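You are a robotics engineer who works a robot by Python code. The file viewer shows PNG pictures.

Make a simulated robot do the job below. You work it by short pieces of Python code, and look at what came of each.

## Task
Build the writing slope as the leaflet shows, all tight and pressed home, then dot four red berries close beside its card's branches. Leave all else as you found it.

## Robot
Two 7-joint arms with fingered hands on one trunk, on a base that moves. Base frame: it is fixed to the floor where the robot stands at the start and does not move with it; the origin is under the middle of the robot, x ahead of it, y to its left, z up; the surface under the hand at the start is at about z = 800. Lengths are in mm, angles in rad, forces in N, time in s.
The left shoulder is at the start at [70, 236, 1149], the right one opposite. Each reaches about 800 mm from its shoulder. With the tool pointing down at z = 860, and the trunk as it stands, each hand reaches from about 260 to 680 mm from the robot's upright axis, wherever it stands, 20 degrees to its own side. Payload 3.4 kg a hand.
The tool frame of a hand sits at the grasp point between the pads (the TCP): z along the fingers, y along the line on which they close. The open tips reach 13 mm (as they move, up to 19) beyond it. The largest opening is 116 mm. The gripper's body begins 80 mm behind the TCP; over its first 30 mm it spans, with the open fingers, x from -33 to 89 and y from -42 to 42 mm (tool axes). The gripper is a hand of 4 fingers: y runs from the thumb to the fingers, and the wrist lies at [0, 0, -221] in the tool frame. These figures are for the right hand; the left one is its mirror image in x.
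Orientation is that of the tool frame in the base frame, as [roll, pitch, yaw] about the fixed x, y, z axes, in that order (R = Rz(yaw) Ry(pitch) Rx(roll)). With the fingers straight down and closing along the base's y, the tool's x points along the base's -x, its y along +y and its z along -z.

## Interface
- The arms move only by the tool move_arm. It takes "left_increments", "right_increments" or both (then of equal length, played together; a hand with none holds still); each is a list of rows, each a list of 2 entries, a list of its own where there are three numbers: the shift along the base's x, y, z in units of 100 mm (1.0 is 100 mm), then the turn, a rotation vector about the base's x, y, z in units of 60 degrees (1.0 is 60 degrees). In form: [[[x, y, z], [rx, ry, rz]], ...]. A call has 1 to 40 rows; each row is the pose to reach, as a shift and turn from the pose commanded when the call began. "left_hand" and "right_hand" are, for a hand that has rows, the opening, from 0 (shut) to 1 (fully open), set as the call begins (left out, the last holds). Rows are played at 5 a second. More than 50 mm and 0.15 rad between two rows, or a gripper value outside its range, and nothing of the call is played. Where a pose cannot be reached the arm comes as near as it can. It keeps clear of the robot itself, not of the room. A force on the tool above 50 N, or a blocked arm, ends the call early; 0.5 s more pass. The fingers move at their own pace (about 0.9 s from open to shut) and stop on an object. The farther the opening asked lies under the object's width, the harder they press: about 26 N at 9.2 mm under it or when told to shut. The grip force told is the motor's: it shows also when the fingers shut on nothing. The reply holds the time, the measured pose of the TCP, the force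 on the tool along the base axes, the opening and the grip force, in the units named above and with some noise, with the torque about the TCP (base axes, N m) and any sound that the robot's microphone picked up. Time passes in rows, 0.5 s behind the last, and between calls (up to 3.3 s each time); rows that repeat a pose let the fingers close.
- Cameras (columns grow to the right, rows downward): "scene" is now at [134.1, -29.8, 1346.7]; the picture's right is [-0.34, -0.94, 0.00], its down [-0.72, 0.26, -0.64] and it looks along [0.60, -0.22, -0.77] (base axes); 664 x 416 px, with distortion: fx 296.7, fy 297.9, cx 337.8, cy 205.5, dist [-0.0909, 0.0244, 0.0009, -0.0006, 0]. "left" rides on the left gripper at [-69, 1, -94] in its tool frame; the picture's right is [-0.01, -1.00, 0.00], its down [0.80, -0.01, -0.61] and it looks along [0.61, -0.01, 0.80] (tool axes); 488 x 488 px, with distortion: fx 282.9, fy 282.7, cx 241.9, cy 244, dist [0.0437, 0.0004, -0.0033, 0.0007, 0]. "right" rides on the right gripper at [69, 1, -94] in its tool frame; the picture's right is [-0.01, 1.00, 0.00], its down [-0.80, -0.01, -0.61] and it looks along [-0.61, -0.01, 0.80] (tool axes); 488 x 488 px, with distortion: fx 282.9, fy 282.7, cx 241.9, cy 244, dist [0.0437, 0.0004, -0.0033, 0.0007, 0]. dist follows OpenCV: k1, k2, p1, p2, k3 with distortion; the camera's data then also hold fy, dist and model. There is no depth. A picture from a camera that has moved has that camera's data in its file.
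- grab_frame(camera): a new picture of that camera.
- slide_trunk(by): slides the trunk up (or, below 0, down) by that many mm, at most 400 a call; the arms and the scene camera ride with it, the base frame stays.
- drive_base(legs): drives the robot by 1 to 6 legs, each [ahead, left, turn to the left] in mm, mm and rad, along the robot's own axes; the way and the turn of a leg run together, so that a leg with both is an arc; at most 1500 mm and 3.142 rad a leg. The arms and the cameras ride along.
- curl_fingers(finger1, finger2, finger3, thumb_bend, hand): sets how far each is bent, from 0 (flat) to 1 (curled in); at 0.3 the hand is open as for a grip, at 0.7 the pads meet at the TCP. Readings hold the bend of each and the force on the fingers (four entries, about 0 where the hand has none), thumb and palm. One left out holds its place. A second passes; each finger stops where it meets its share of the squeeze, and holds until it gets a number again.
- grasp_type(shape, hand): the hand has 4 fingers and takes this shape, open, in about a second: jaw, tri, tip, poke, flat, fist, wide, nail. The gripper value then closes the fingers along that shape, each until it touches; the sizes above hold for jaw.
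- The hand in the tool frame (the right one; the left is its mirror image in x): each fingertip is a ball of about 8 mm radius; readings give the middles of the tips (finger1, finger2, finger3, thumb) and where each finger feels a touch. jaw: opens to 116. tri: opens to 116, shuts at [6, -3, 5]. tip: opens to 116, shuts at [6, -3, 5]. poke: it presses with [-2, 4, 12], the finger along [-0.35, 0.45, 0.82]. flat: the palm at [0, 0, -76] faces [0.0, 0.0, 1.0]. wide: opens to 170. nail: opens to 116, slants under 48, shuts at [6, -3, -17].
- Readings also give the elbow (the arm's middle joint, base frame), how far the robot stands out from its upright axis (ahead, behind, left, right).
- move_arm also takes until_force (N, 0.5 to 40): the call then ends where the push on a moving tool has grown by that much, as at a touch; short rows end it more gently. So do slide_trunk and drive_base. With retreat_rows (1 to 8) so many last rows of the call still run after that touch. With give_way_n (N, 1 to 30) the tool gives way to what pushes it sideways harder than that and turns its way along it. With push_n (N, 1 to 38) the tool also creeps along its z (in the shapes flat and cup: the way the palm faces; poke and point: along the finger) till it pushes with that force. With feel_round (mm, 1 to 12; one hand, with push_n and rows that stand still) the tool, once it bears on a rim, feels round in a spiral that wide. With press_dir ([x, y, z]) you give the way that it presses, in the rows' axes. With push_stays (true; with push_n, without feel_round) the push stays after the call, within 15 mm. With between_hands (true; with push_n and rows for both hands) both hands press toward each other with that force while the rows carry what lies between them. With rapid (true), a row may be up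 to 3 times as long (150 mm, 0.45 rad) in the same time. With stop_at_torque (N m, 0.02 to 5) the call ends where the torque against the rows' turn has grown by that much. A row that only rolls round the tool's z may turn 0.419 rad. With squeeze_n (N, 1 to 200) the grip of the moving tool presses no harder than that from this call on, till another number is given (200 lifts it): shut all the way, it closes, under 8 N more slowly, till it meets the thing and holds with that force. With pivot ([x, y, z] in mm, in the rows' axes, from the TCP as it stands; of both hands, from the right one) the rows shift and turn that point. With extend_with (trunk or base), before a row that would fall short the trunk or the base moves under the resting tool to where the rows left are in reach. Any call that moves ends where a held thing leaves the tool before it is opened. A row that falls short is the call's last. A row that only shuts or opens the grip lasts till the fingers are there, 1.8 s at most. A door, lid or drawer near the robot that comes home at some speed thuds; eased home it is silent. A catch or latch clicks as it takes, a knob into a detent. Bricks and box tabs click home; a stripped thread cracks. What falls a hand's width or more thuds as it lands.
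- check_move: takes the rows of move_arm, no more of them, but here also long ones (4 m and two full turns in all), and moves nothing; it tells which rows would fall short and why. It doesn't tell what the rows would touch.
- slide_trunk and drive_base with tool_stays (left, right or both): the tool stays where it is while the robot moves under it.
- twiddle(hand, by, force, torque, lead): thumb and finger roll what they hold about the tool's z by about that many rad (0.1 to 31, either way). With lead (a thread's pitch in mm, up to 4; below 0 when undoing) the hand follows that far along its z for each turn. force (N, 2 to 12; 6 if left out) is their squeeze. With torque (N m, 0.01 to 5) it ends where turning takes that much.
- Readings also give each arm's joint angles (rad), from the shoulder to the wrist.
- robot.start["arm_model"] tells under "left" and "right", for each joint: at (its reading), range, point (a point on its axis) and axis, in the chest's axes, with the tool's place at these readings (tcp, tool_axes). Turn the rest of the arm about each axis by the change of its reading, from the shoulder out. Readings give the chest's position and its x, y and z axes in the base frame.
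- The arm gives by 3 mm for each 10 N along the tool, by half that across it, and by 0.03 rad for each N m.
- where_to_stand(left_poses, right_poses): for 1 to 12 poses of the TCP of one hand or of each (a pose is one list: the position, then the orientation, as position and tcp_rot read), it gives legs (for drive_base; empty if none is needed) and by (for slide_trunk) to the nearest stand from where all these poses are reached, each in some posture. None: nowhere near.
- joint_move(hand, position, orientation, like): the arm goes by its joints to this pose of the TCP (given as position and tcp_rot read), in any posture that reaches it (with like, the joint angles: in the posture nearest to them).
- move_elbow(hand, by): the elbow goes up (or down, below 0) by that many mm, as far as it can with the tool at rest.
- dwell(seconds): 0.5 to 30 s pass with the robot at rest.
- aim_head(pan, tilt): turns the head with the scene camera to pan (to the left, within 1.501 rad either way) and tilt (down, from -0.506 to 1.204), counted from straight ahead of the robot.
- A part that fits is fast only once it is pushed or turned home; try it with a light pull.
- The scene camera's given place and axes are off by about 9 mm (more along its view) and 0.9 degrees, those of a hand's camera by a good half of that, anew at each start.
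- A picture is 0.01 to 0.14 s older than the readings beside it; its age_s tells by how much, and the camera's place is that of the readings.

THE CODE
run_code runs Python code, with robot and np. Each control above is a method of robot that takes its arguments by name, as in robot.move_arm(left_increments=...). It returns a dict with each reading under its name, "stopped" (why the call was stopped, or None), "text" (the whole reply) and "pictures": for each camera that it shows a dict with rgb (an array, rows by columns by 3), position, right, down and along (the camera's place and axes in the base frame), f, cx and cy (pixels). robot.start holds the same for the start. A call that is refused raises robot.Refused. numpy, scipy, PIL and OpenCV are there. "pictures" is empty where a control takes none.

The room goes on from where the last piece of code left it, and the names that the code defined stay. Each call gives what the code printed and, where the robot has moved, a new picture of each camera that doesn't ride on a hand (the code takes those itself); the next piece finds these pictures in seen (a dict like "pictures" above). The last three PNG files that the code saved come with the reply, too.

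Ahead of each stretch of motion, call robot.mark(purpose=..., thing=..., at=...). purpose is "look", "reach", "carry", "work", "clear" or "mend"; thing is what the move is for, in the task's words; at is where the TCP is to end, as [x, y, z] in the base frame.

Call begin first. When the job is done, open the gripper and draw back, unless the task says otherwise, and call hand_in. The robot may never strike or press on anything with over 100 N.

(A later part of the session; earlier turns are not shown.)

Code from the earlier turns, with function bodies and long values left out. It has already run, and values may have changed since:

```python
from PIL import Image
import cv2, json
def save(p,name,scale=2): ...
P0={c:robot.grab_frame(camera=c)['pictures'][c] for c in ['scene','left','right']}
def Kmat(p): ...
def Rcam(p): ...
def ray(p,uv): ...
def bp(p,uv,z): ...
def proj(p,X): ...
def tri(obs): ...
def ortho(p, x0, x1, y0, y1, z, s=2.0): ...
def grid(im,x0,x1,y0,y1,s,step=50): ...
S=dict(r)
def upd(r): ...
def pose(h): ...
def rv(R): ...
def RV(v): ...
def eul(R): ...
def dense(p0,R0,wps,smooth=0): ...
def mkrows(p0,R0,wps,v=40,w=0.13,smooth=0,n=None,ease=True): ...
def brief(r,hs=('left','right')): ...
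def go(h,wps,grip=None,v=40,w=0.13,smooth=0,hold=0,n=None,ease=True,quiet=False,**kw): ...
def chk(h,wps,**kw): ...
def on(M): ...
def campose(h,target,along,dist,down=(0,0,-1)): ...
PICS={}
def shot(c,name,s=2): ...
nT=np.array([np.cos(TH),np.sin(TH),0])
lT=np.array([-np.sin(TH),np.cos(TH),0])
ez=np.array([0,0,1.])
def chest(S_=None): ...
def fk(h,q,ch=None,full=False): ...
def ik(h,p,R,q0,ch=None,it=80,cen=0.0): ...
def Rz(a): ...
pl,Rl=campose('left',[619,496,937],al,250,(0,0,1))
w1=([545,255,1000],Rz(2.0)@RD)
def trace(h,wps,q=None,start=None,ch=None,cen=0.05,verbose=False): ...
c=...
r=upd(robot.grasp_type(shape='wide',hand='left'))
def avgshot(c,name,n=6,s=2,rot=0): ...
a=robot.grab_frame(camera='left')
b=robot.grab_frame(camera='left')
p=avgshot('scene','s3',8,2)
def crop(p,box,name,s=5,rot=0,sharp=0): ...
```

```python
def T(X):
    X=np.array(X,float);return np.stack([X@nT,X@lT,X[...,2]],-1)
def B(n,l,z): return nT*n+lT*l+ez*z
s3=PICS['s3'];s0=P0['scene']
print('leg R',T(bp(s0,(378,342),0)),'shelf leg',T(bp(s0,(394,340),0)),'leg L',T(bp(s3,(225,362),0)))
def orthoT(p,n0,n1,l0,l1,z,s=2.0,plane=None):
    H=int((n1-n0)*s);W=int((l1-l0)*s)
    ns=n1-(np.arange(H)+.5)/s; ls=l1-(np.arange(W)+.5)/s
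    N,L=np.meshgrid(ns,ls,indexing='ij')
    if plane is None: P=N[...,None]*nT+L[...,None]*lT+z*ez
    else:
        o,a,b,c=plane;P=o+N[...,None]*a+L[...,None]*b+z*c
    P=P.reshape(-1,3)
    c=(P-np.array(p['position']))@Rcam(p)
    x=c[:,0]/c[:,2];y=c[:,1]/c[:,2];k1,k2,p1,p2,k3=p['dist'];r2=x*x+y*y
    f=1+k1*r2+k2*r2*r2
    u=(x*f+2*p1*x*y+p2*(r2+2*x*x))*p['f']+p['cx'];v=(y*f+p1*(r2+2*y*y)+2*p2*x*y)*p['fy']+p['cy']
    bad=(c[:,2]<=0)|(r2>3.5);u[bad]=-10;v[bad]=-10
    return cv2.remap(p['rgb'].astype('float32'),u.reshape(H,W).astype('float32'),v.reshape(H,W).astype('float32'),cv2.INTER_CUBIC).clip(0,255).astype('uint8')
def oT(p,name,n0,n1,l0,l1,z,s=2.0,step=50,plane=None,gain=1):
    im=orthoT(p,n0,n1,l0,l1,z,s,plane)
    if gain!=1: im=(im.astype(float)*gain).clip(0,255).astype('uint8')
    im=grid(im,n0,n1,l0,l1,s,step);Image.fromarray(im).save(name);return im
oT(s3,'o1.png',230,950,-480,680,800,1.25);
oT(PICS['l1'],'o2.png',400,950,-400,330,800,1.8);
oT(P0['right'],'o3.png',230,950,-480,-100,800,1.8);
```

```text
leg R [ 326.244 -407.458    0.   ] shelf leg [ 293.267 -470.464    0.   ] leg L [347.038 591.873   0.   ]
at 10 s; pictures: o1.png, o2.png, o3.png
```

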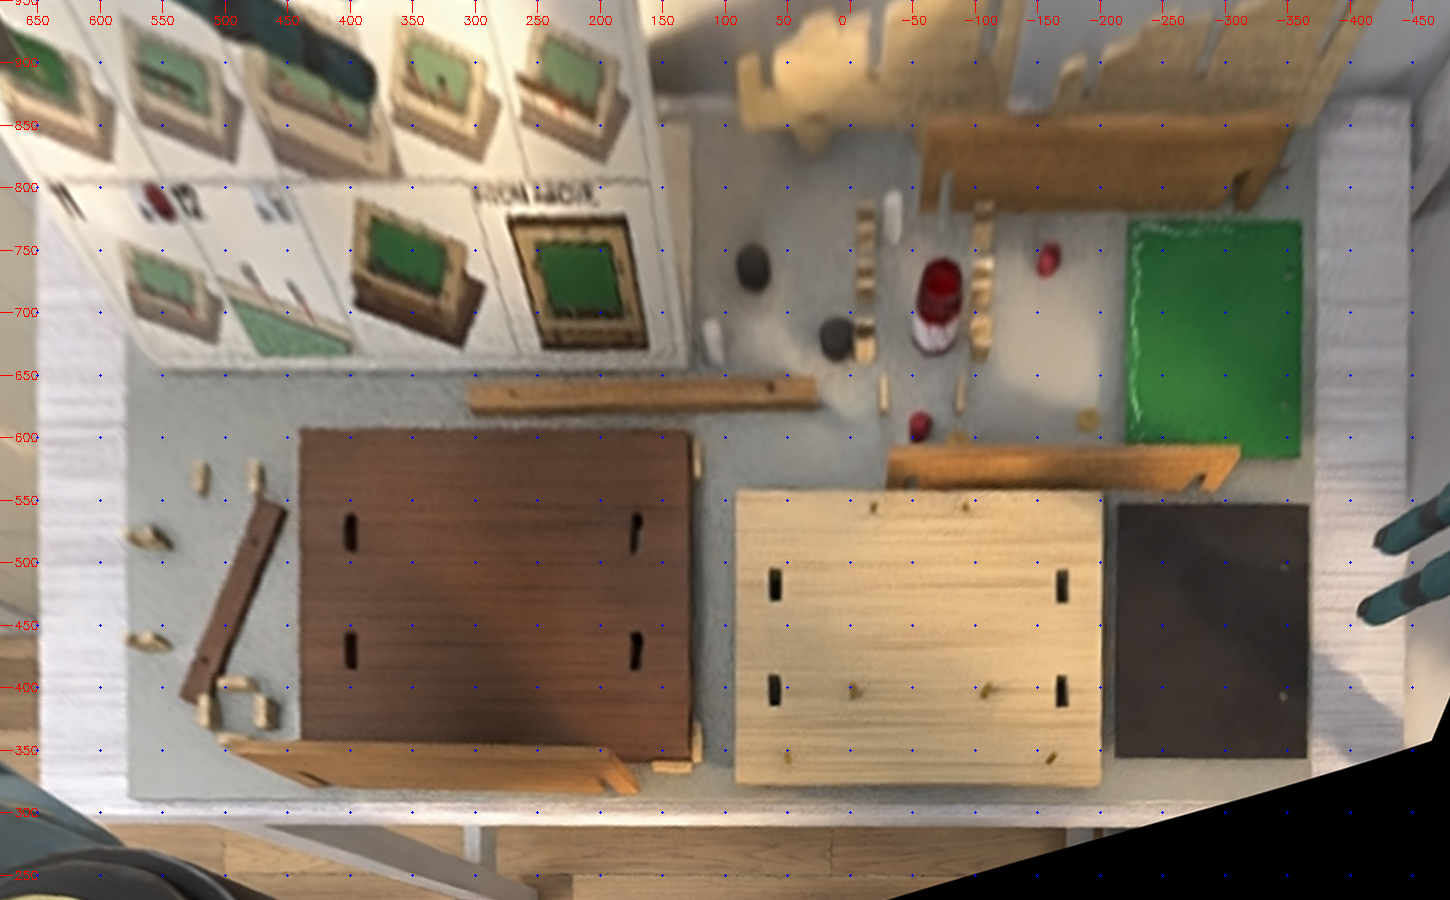

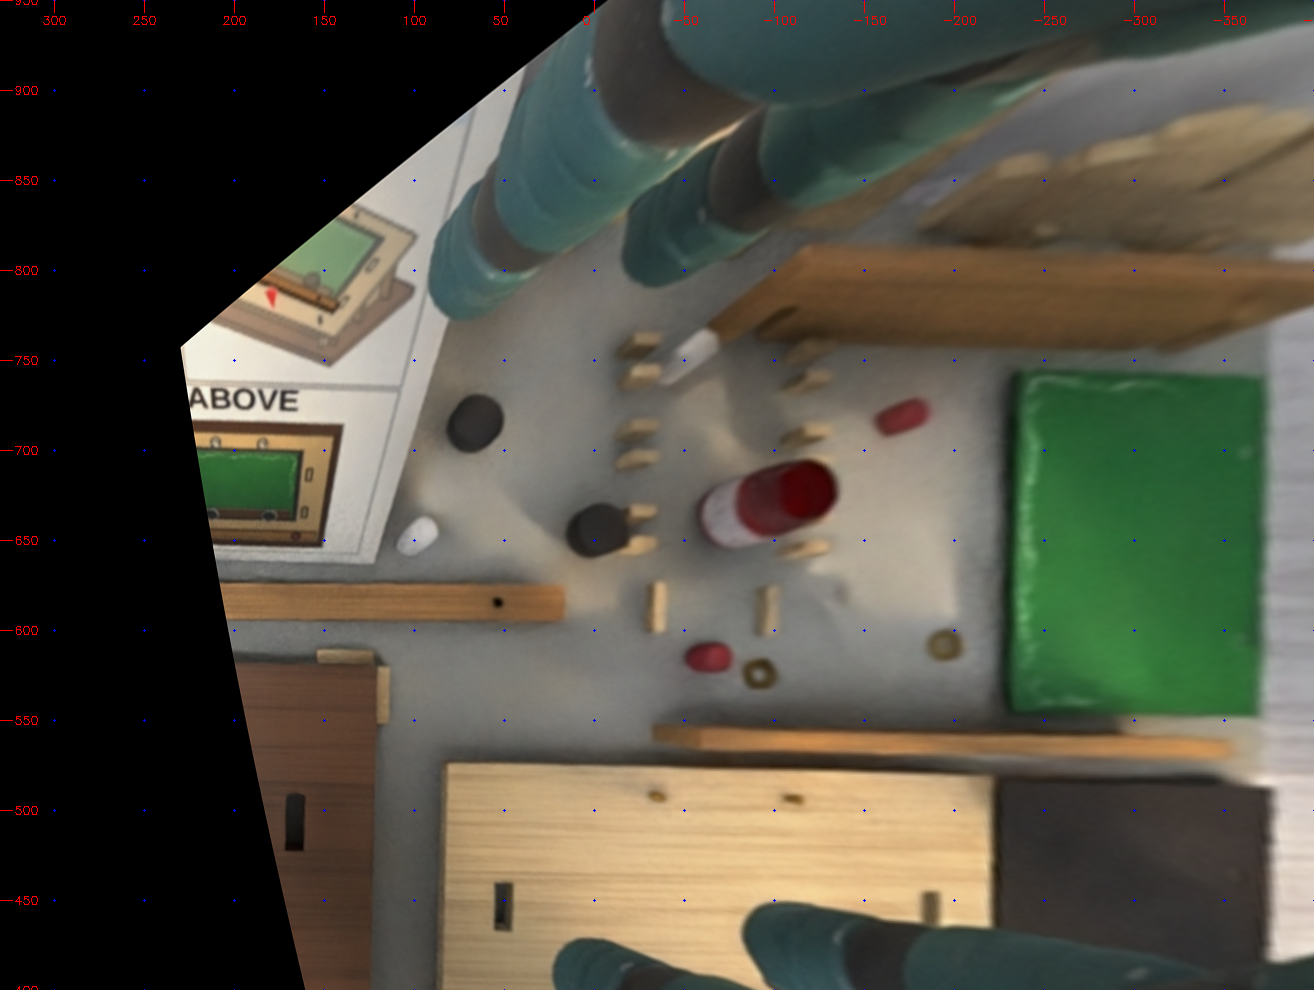

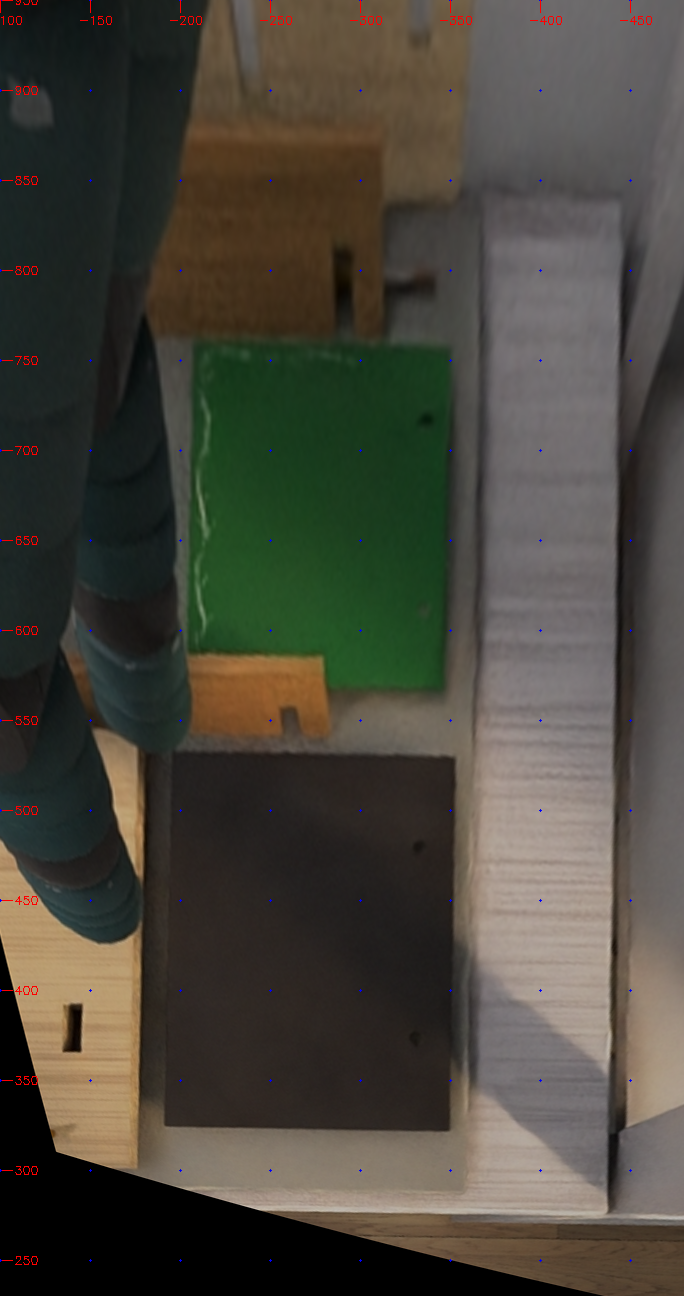

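```python
from scipy.optimize import least_squares
PICS['s0']=P0['scene'];PICS['L0']=P0['left'];PICS['R0']=P0['right']
CAM={'s0':'scene','s3':'scene','s2':'scene','L0':'left','l1':'left','l2':'left','l3':'left','R0':'right'}
raw={'s0':dict(TB_bl=(327,557),TB_br=(577,433),TB_fr=(683,594),TB_fl=(393,772),TS_bl=(375,599),TS_fl=(401,673),TS_br=(581,489),TS_fr=(619,549),BB_br=(284,538),BB_fr=(347,772),BS_br=(252,623),BS_fr=(271,711),M_bl=(585,431),M_br=(695,381),M_fr=(799,496),M_fl=(686,567),C_bl=(518,324),C_br=(605,289),C_fr=(673,363),C_fl=(576,402),LH_r=(333,487),T_fr=(882,490),T_br=(626,241)),
's3':dict(TB_bl=(724,481),TB_br=(987,545),TB_fr=(990,773),TB_fl=(661,673),TS_bl=(735,539),TS_fl=(714,609),TS_br=(955,597),TS_fr=(953,678),BB_br=(704,442),BB_fr=(630,642),BB_bl=(485,388),BS_br=(650,483),BS_fr=(620,553),BS_bl=(478,438),BS_fl=(435,497),M_bl=(999,555),M_br=(1145,589),M_fr=(1192,804),M_fl=(1003,750),C_bl=(995,411),C_br=(1103,434),C_fr=(1131,557),LH_r=(763,433),LH_l=(607,400),T_br=(1152,398),LF_a=(541,363),LF_b=(626,378),LF_c=(547,304),LF_d=(601,310),LF_e=(613,243),LF_f=(677,252)),
'L0':dict(TB_bl=(264,227),TB_fl=(418,604),TS_bl=(396,381),TS_fl=(442,515),TS_br=(946,270),BB_br=(88,85),BB_fr=(357,586),BS_fr=(229,502)),
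'l1':dict(TB_bl=(349,283),TB_br=(324,649),TS_bl=(188,311),BB_br=(470,220),BS_br=(272,50),LH_r=(508,366),C_fl=(364,661),C_bl=(579,688),C_br=(541,763),C_fr=(353,745),M_bl=(319,651),M_br=(311,743)),
'R0':dict(TB_fr=(849,13),TS_fr=(907,203),M_fr=(441,204),M_fl=(800,102),M_br=(523,526),C_fr=(545,560),C_br=(577,705),T_fr=(220,141),T_br=(497,760))}
OBS={k:{n:(u/2-.5,v/2-.5) for n,(u,v) in d.items() if not n.startswith('LF')} for k,d in raw.items()}
OBS['l3']={'LH_l':(487.5-1027/3,487.5-1327/3)}
CAL={c:np.zeros(6) for c in ['scene','left','right']}
def cal(name,C=None):
    p=dict(PICS[name]);x=(C or CAL)[CAM[name]];R=Rcam(p)
    p['position']=p['position']+R@x[:3];R=R@RV(x[3:]);p['right'],p['down'],p['along']=R.T
    return p
def montage(items,name,half=14,s=8,cols=6,pts=None):
    tiles=[]
    for it in items:
        k,uv,lab=it[:3];a=PICS[k]['rgb'].astype('float32');a=a+0.7*(a-cv2.GaussianBlur(a,(0,0),1.0))
        n=2*half*s;M=np.array([[1/s,0,uv[0]-(n/2)/s],[0,1/s,uv[1]-(n/2)/s]])
        t=cv2.warpAffine(a,M,(n,n),flags=cv2.INTER_CUBIC|cv2.WARP_INVERSE_MAP)
        lo,hi=np.percentile(t,0.5),np.percentile(t,99.5);t=((t-lo)/(hi-lo+1e-6)*235+10).clip(0,255).astype('uint8').copy()
        c=n//2
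        for a_,b_ in [((c-20,c),(c-5,c)),((c+5,c),(c+20,c)),((c,c-20),(c,c-5)),((c,c+5),(c,c+20))]:cv2.line(t,a_,b_,(0,255,255),1)
        cv2.putText(t,lab,(3,14),0,0.5,(255,0,255),1);t[-1]=0;t[:,-1]=0;tiles.append(t)
    while len(tiles)%cols:tiles.append(np.zeros_like(tiles[0]))
    Image.fromarray(np.vstack([np.hstack(tiles[i:i+cols]) for i in range(0,len(tiles),cols)])).save(name)
its=[(k,uv,k+' '+n) for k,d in OBS.items() for n,uv in d.items()]
print(len(its))
montage(its[:30],'m1.png',12,9);montage(its[30:60],'m2.png',12,9);montage(its[60:],'m3.png',12,9)
```

```text
78
at 10 s; pictures: m1.png, m2.png, m3.png
```

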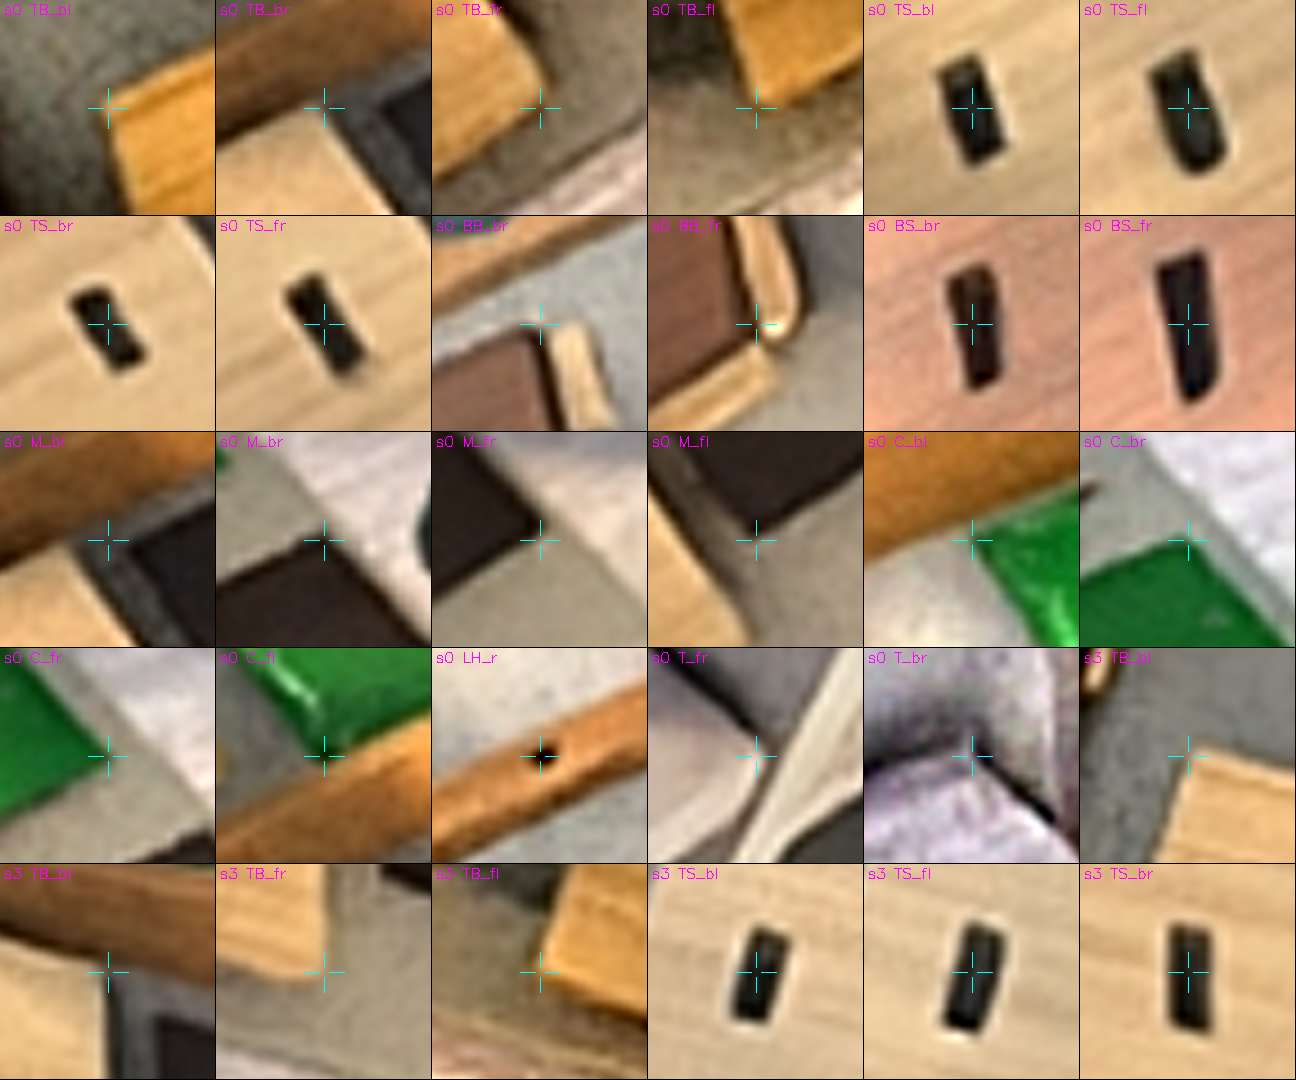

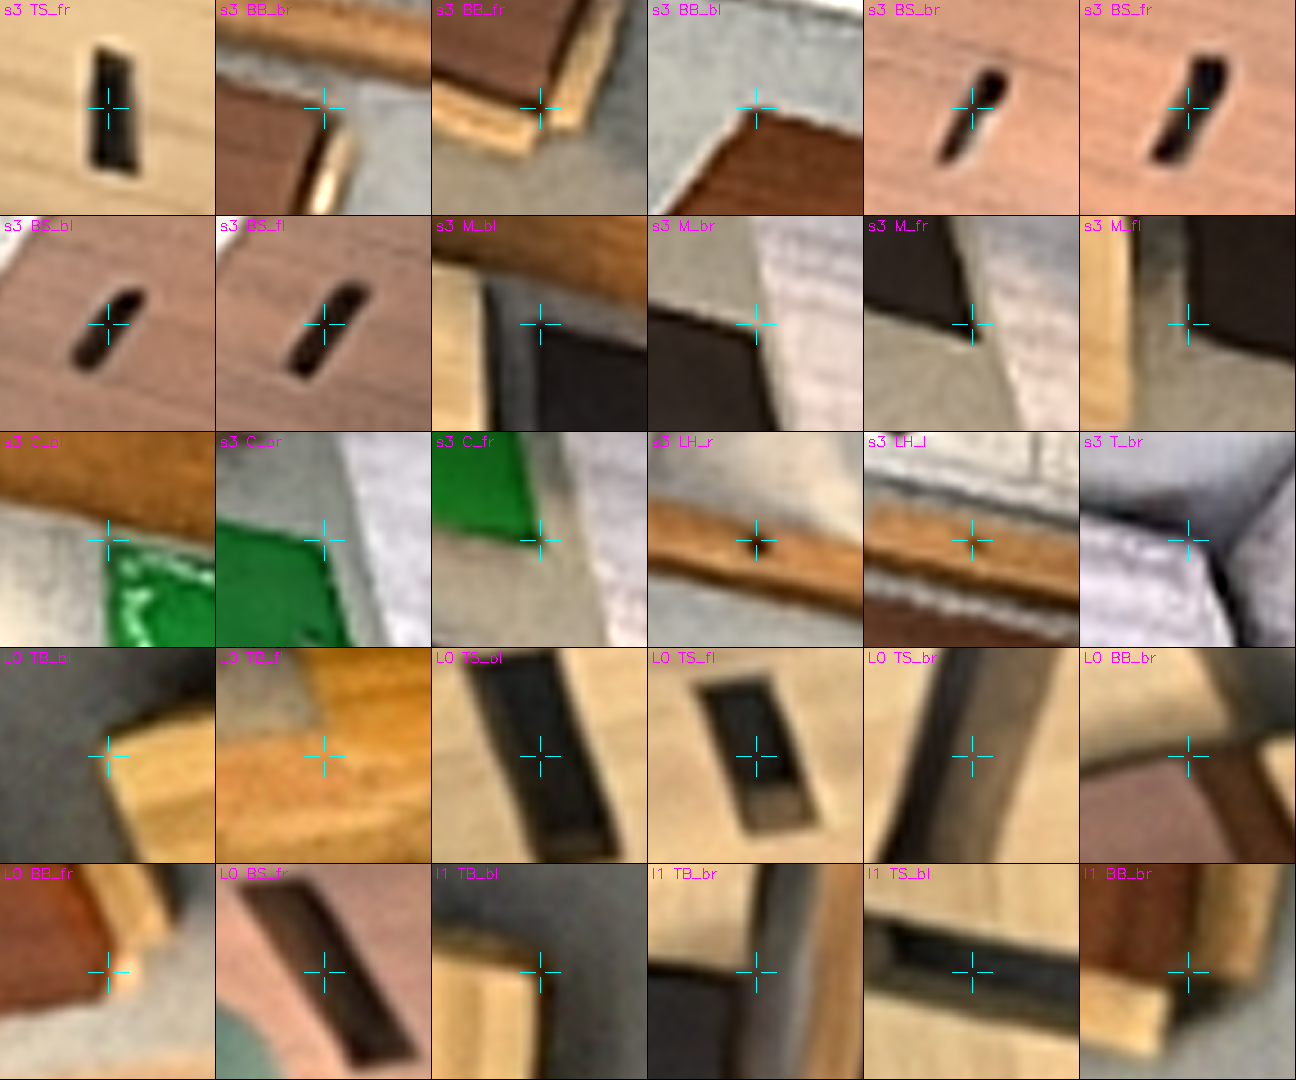

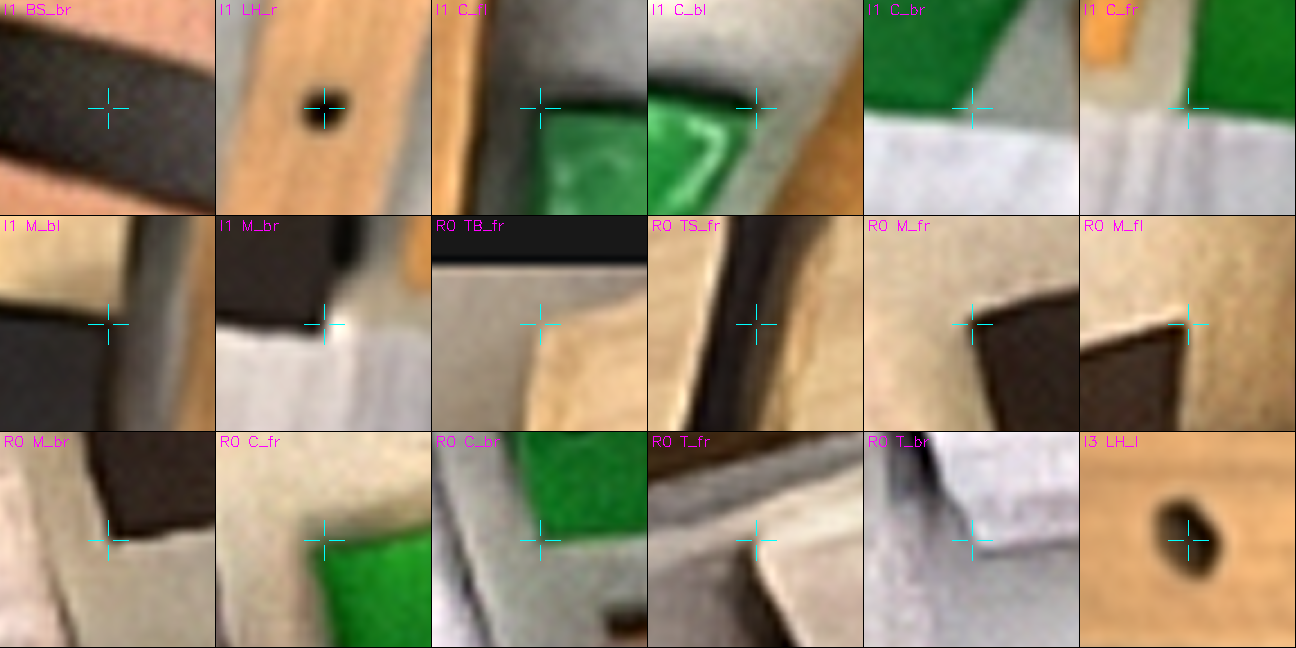

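```python
def fix(k,s=9,**d):
    for n,o in d.items():
        if o is None: OBS[k].pop(n,None)
        else: OBS[k][n]=(OBS[k][n][0]+o[0]/s,OBS[k][n][1]+o[1]/s)
fix('s0',TB_bl=(-3,-8),TB_br=(-10,-6),TB_fr=(10,-10),TB_fl=(2,2),TS_bl=(0,2),TS_fl=(0,4),TS_br=(-1,5),TS_fr=(1,2),BB_br=(-14,-2),BB_fr=(-10,14),BS_br=(2,3),BS_fr=(0,3),M_bl=(17,8),M_br=(0,-2),M_fr=(3,-13),M_fl=(0,-3),C_bl=(0,-2),C_br=(-3,-2),C_fr=(2,0),C_fl=None,LH_r=(3,0),T_fr=None,T_br=(2,-2))
fix('s3',TB_bl=(6,-14),TB_br=(-3,3),TB_fr=(0,12),TB_fl=(-3,4),TS_bl=(4,4),TS_fl=(3,5),TS_br=(3,7),TS_fr=(6,3),BB_br=(0,8),BB_fr=(0,3),BB_bl=(-3,-2),BS_br=(5,11),BS_fr=(2,3),BS_bl=(-1,6),BS_fl=(4,6),M_bl=(-2,2),M_br=(3,9),M_fr=(7,20),M_fl=(0,10),C_bl=(0,0),C_br=(3,2),C_fr=(2,8),LH_r=(3,6),LH_l=(2,5),T_br=(12,0))
fix('L0',TB_bl=(-6,-14),TB_fl=None,TS_bl=(4,2),TS_fl=(0,-1),TS_br=(-3,0),BB_br=(0,2),BB_fr=(8,22),BS_fr=(3,3))
fix('l1',TB_bl=(-3,3),TB_br=(-10,4),TS_bl=(3,0),BB_br=(2,15),BS_br=(0,3),LH_r=(0,1),C_fl=(0,6),C_bl=(-3,14),C_br=(-12,12),C_fr=(-3,4),M_bl=None,M_br=(-4,13))
fix('R0',TB_fr=(8,-3),TS_fr=(0,0),M_fr=(-2,-2),M_fl=(0,-4),M_br=(6,4),C_fr=(-14,8),C_br=(3,4),T_fr=None,T_br=(10,14))
def projc(p,X):
    c=(np.atleast_2d(X)-p['position'])@np.array([p['right'],p['down'],p['along']]).T
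    x=c[:,0]/c[:,2];y=c[:,1]/c[:,2];k1,k2,p1,p2,k3=p['dist'];r2=x*x+y*y;f=1+k1*r2+k2*r2*r2
    return np.stack([(x*f+2*p1*x*y+p2*(r2+2*x*x))*p['f']+p['cx'],(y*f+p1*(r2+2*y*y)+2*p2*x*y)*p['fy']+p['cy']],1)
PT={}
LEVEL=[['TB_','TS_'],['BB_','BS_'],['M_'],['C_'],['LH_']]
TIPOBS=[]
def BA(verbose=True,sig=0.6):
    names=sorted({n for d in OBS.values() for n in d if sum(n in e for e in OBS.values())>=2 or any(n.startswith(tuple(g)) for g in LEVEL)})
    idx={n:i for i,n in enumerate(names)};cams=['scene','left','right'];views=list(OBS)
    X0=[]
    for n in names:
        if n in PT:X0.append(PT[n]);continue
        ob=[(cal(k),d[n]) for k,d in OBS.items() if n in d]
        X0.append(tri(ob)[0] if len(ob)>1 else bp(ob[0][0],ob[0][1],820))
    x0=np.r_[np.concatenate([CAL[c] for c in cams]),np.ravel(X0),np.zeros(6*len(views))];N=len(names)
    base={k:(np.array(PICS[k]['position']),Rcam(PICS[k])) for k in views}
    def res(x,rep=False):
        X=x[18:18+3*N].reshape(-1,3);V=x[18+3*N:].reshape(-1,6);out=[]
        for j,k in enumerate(views):
            i=cams.index(CAM[k]);c=x[6*i:6*i+6]+V[j];o,R=base[k];p=dict(PICS[k]);p['position']=o+R@c[:3];p['right'],p['down'],p['along']=(R@RV(c[3:])).T
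            ns=[n for n in OBS[k] if n in idx]
            if not ns: continue
            e=projc(p,X[[idx[n] for n in ns]])-np.array([OBS[k][n] for n in ns]);out.append(e.ravel()/sig)
            if rep:print(k,'rms %.2f'%np.sqrt((e**2).mean()),[(n,np.round(v,1).tolist()) for n,v in zip(ns,e) if np.abs(v).max()>1.2],V[j].round(4))
        for i,s in enumerate([(5,5,7,.009,.009,.009),(3,3,4,.005,.005,.005),(3,3,4,.005,.005,.005)]):out.append(x[6*i:6*i+6]/s)
        out.append((V/np.array([.3,.3,.3,.001,.001,.001])).ravel())
        for g in LEVEL:
            z=np.array([X[idx[n],2] for n in names if n.startswith(tuple(g))]);out.append((z-z.mean())/0.3)
        for f in TIPOBS: out.append(f({c:x[6*i:6*i+6] for i,c in enumerate(cams)},{n:X[idx[n]] for n in names}))
        return np.concatenate(out)
    s=least_squares(res,x0,loss='soft_l1',f_scale=1.5,x_scale='jac')
    cov=np.linalg.pinv(s.jac.T@s.jac)
    for i,c in enumerate(cams):
        CAL[c]=s.x[6*i:6*i+6].copy()
        if verbose:print(c,CAL[c][:3].round(1),CAL[c][3:].round(4),'+-',np.sqrt(np.diag(cov))[6*i:6*i+6].round(4))
    for n in names:PT[n]=s.x[18+3*idx[n]:21+3*idx[n]].copy()
    if verbose:res(s.x,True)
BA()
for n in PT:print(n,T(PT[n]).round(1))
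```

```text
scene [-3.8 -1.5 -4. ] [-0.006  0.002  0.014] +- [1.518 2.565 2.302 0.003 0.002 0.002]
left [ 1.6 -2.4  0.8] [-0.01   0.001 -0.005] +- [1.182 1.812 2.108 0.003 0.004 0.003]
right [1.2 3.7 2.8] [-0.004 -0.     0.   ] +- [1.791 2.226 2.309 0.004 0.004 0.004]
s0 rms 0.44 [('T_br', [-1.4, -0.8])] [ 0.013  0.029 -0.027 -0.     0.    -0.   ]
s3 rms 0.37 [] [-0.025 -0.035  0.02   0.    -0.     0.   ]
L0 rms 0.32 [] [ 0.039 -0.024 -0.022  0.     0.     0.   ]
l1 rms 0.48 [('BB_br', [-1.8, -0.4])] [-0.05   0.011  0.024 -0.    -0.    -0.   ]
R0 rms 0.26 [] [ 0.012  0.029  0.014 -0.    -0.     0.   ]
l3 rms 0.06 [] [ 0.027 -0.008  0.004  0.     0.     0.   ]
BB_bl [587.9 425.  823.6]
BB_br [581.  125.1 823.5]
BB_fr [329.7 128.2 823.4]
BS_bl [506.2 387.1 823.6]
BS_br [501.3 166.6 823.6]
BS_fl [415.9 388.2 823.6]
BS_fr [411.7 168.9 823.6]
C_bl [ 738.6 -215.9  817.8]
C_br [ 737.4 -348.5  817.7]
C_fl [ 558.4 -213.1  817.7]
C_fr [ 556.7 -345.6  817.7]
LH_l [612.  261.  821.6]
LH_r [613.8  62.2 821.6]
M_bl [ 520.9 -204.6  819.9]
M_br [ 518.8 -350.4  819.8]
M_fl [ 326.8 -200.   819.9]
M_fr [ 324.5 -347.5  819.9]
TB_bl [532.2  89.  825.5]
TB_br [ 526.4 -191.   825.6]
TB_fl [308.9  92.6 825.5]
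TB_fr [ 304.1 -187.4  825.4]
TS_bl [459.8  60.8 825.5]
TS_br [ 456.2 -159.8  825.5]
TS_fl [380.1  62.1 825.5]
TS_fr [ 375.  -156.1  825.7]
T_br [ 847.9 -445.5  801.4]
at 10 s; pictures: none, as the robot has not moved
```

```python
TH=0.24-0.014
nT=np.array([np.cos(TH),np.sin(TH),0]);lT=np.array([-np.sin(TH),np.cos(TH),0])
def tr(**o):
    X,e=tri([(cal(k),uv) for k,uv in o.items()]);return T(X).round(1),e
def cs(x,y,x0,y0,s): return (x0+x/s-.5,y0+y/s-.5)
s3c=lambda x,y:cs(x,y,360,135,6.5)
s0c=lambda x,y:cs(x,y,100,90,5)
h=lambda x,y:(x/2-.5,y/2-.5)
print('washer1',tr(s3=s3c(825,747),s0=s0c(866,560),l1=h(413,638)))
print('washer2',tr(s3=s3c(530,714),l1=h(407,544)))
print('red1',tr(s3=s3c(735,476),s0=s0c(709,436),l1=h(571,639)))
print('red2',tr(s3=s3c(444,668),l1=h(426,516)))
print('black1',tr(s3=s3c(155,362),l1=h(686,375)))
print('black2',tr(s3=s3c(294,492),l1=h(551,457),s0=s0c(425,657)))
print('white1',tr(s3=s3c(48,441),l1=h(597,298)))
print('white2',tr(s3=s3c(433,355),l1=h(668,538)))
print('pot top',tr(s3=s3c(515,462),s0=s0c(556,525),l1=h(540,588)))
print('rail back TL',tr(s3=s3c(510,257),s0=s0c(460,395),l1=h(708,608)))
print('rail back TR',tr(s3=s3c(1198,400),s0=s0c(933,210),l1=h(577,800),R0=h(622,740)))
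print('rail low TL',tr(s3=s3c(372,695),s0=s0c(560,745),l1=h(360,490)))
print('rail low TR',tr(s3=s3c(1188,880),s0=s0c(1095,492),R0=h(637,560)))
print('side R top',tr(s3=s3c(1338,240),s0=s0c(937,74),R0=h(602,854),l1=h(627,878)))
print('side L top',tr(s3=s3c(711,118),s0=s0c(522,225)))
oT(cal('s3'),'o1.png',230,950,-480,680,815,1.25);
crop(PICS['R0'],(250,230,400,440),'c1.png',6,rot=180,sharp=1)
crop(PICS['R0'],(170,20,450,280),'c2.png',5,rot=180,sharp=1)
```

```text
washer1 (array([ 596.8, -176.8,  810.9]), [0.2, 1.3, 1.2])
washer2 (array([578.8, -75.2, 812. ]), [0.9, 0.9])
red1 (array([ 715.6, -144.2,  816.1]), [0.4, 0.7, 0.5])
red2 (array([587.2, -43.8, 816. ]), [0.5, 0.5])
black1 (array([704.7,  84.7, 821. ]), [0.2, 0.2])
black2 (array([651.3,  20.1, 820.6]), [0.2, 0.5, 0.4])
white1 (array([645.3, 114.5, 824.8]), [0.2, 0.2])
white2 (array([740.4, -22.3, 823.5]), [0.2, 0.2])
pot top (array([663.2, -56.4, 850.3]), [1.8, 1.3, 0.5])
rail back TL (array([766.3, -43.4, 859.5]), [0.5, 1.1, 0.6])
rail back TR (array([ 766.3, -307.7,  853.2]), [3.9, 4.2, 5.4, 12.5])
rail low TL (array([549.4, -17.6, 839. ]), [1.9, 4.0, 5.3])
rail low TR (array([ 549.1, -277.7,  842.1]), [1.3, 0.8, 0.8])
side R top (array([ 816.3, -341.6,  905. ]), [1.5, 0.6, 0.9, 1.6])
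side L top (array([ 809.4, -105.9,  910.5]), [0.7, 0.7])
at 10 s; pictures: o1.png, c1.png, c2.png
```

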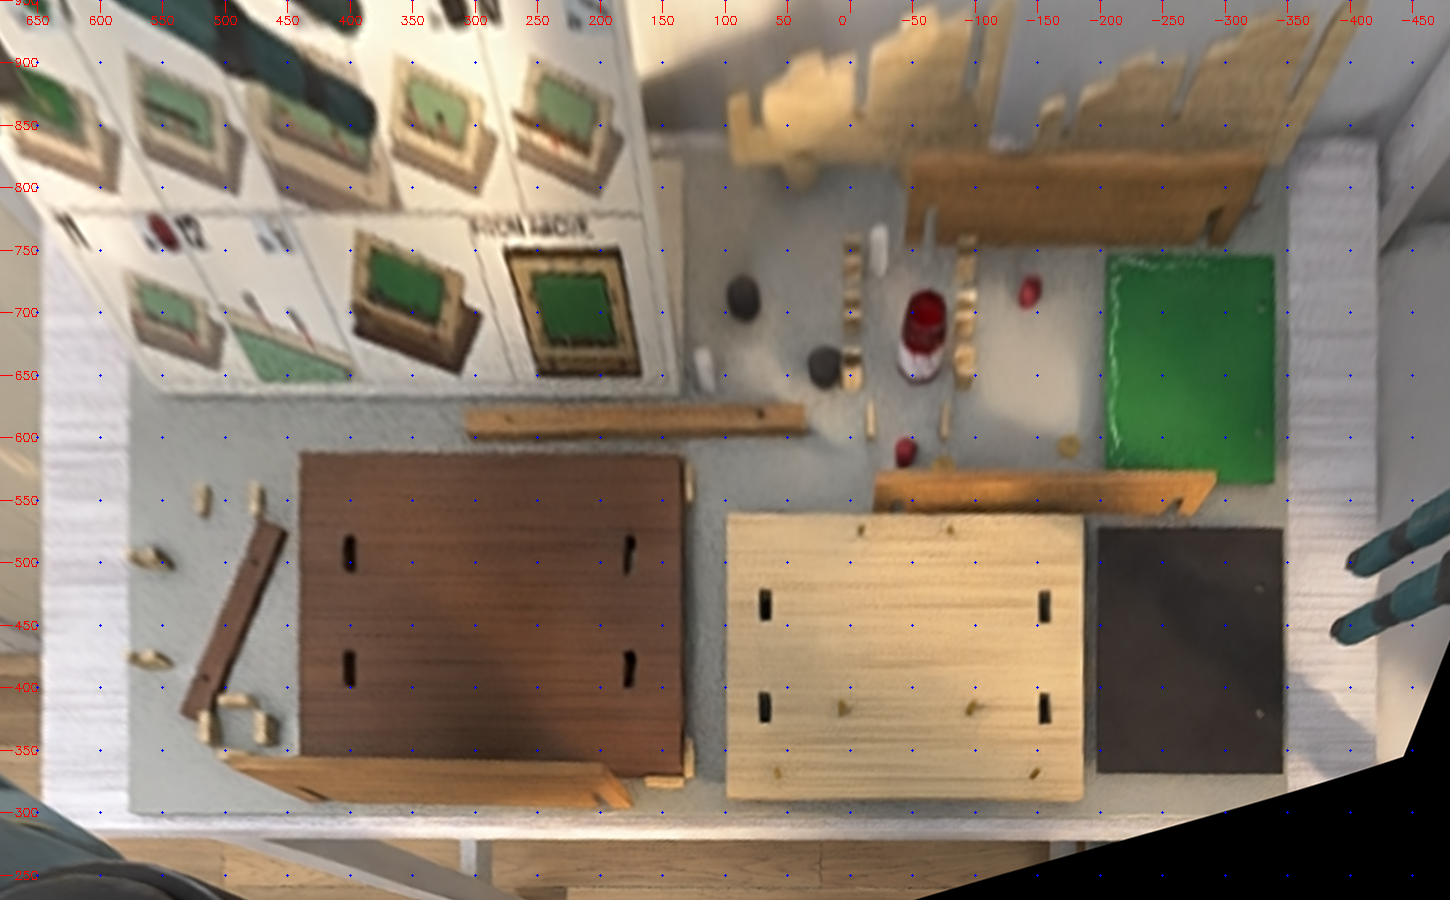

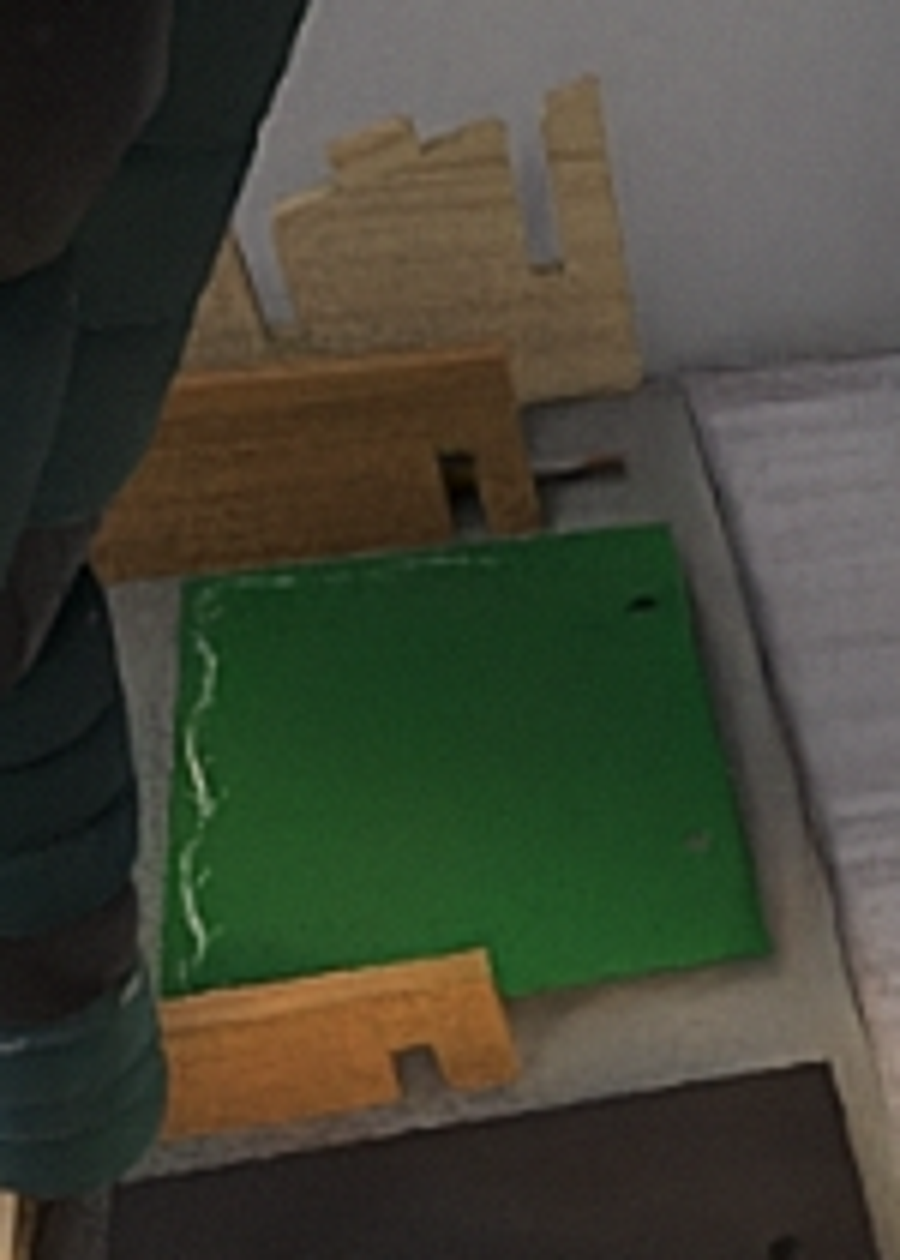

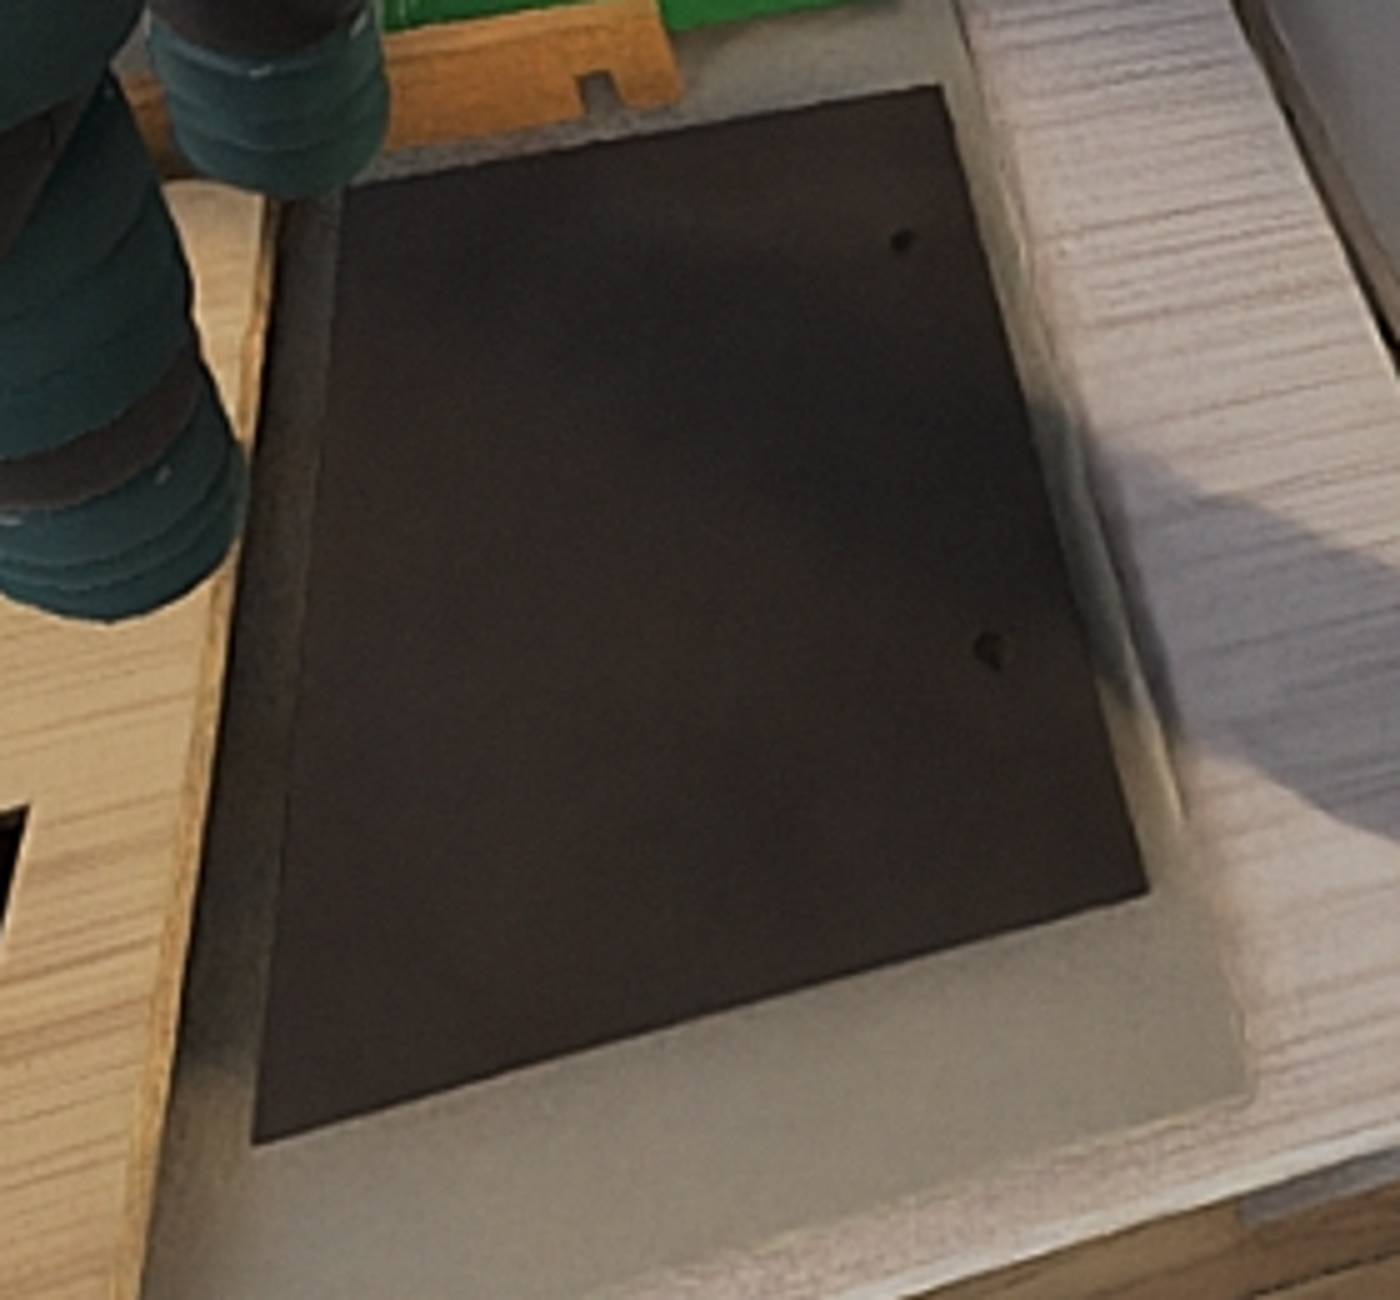

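```python
def vplane(n): return (nT*n,ez,lT,nT)
ims=[grid(orthoT(cal(k),800,930,-380,120,0,2.8,vplane(812)),800,930,-380,120,2.8,20) for k in ['s3','s0','R0']]
Image.fromarray(np.vstack(ims)).save('o1.png')
ims=[grid(orthoT(cal('s3'),800,900,l0,l0+320,0,3.5,vplane(n)),800,900,l0,l0+320,3.5,20) for n,l0 in [(762,-330),(545,-310),(308,150)]]
Image.fromarray(np.vstack(ims)).save('o2.png')
crop(PICS['s3'],(0,120,220,330),'c1.png',5,sharp=0.7)
for uv in [(92,207),(122,210),(0,258)]:print(T(bp(cal('s3'),uv,0)))
```

```text
[ 858.323 2000.767    0.   ]
[ 902.291 1768.744    0.   ]
[ 367.193 2195.553    0.   ]
at 10 s; pictures: o1.png, o2.png, c1.png
```

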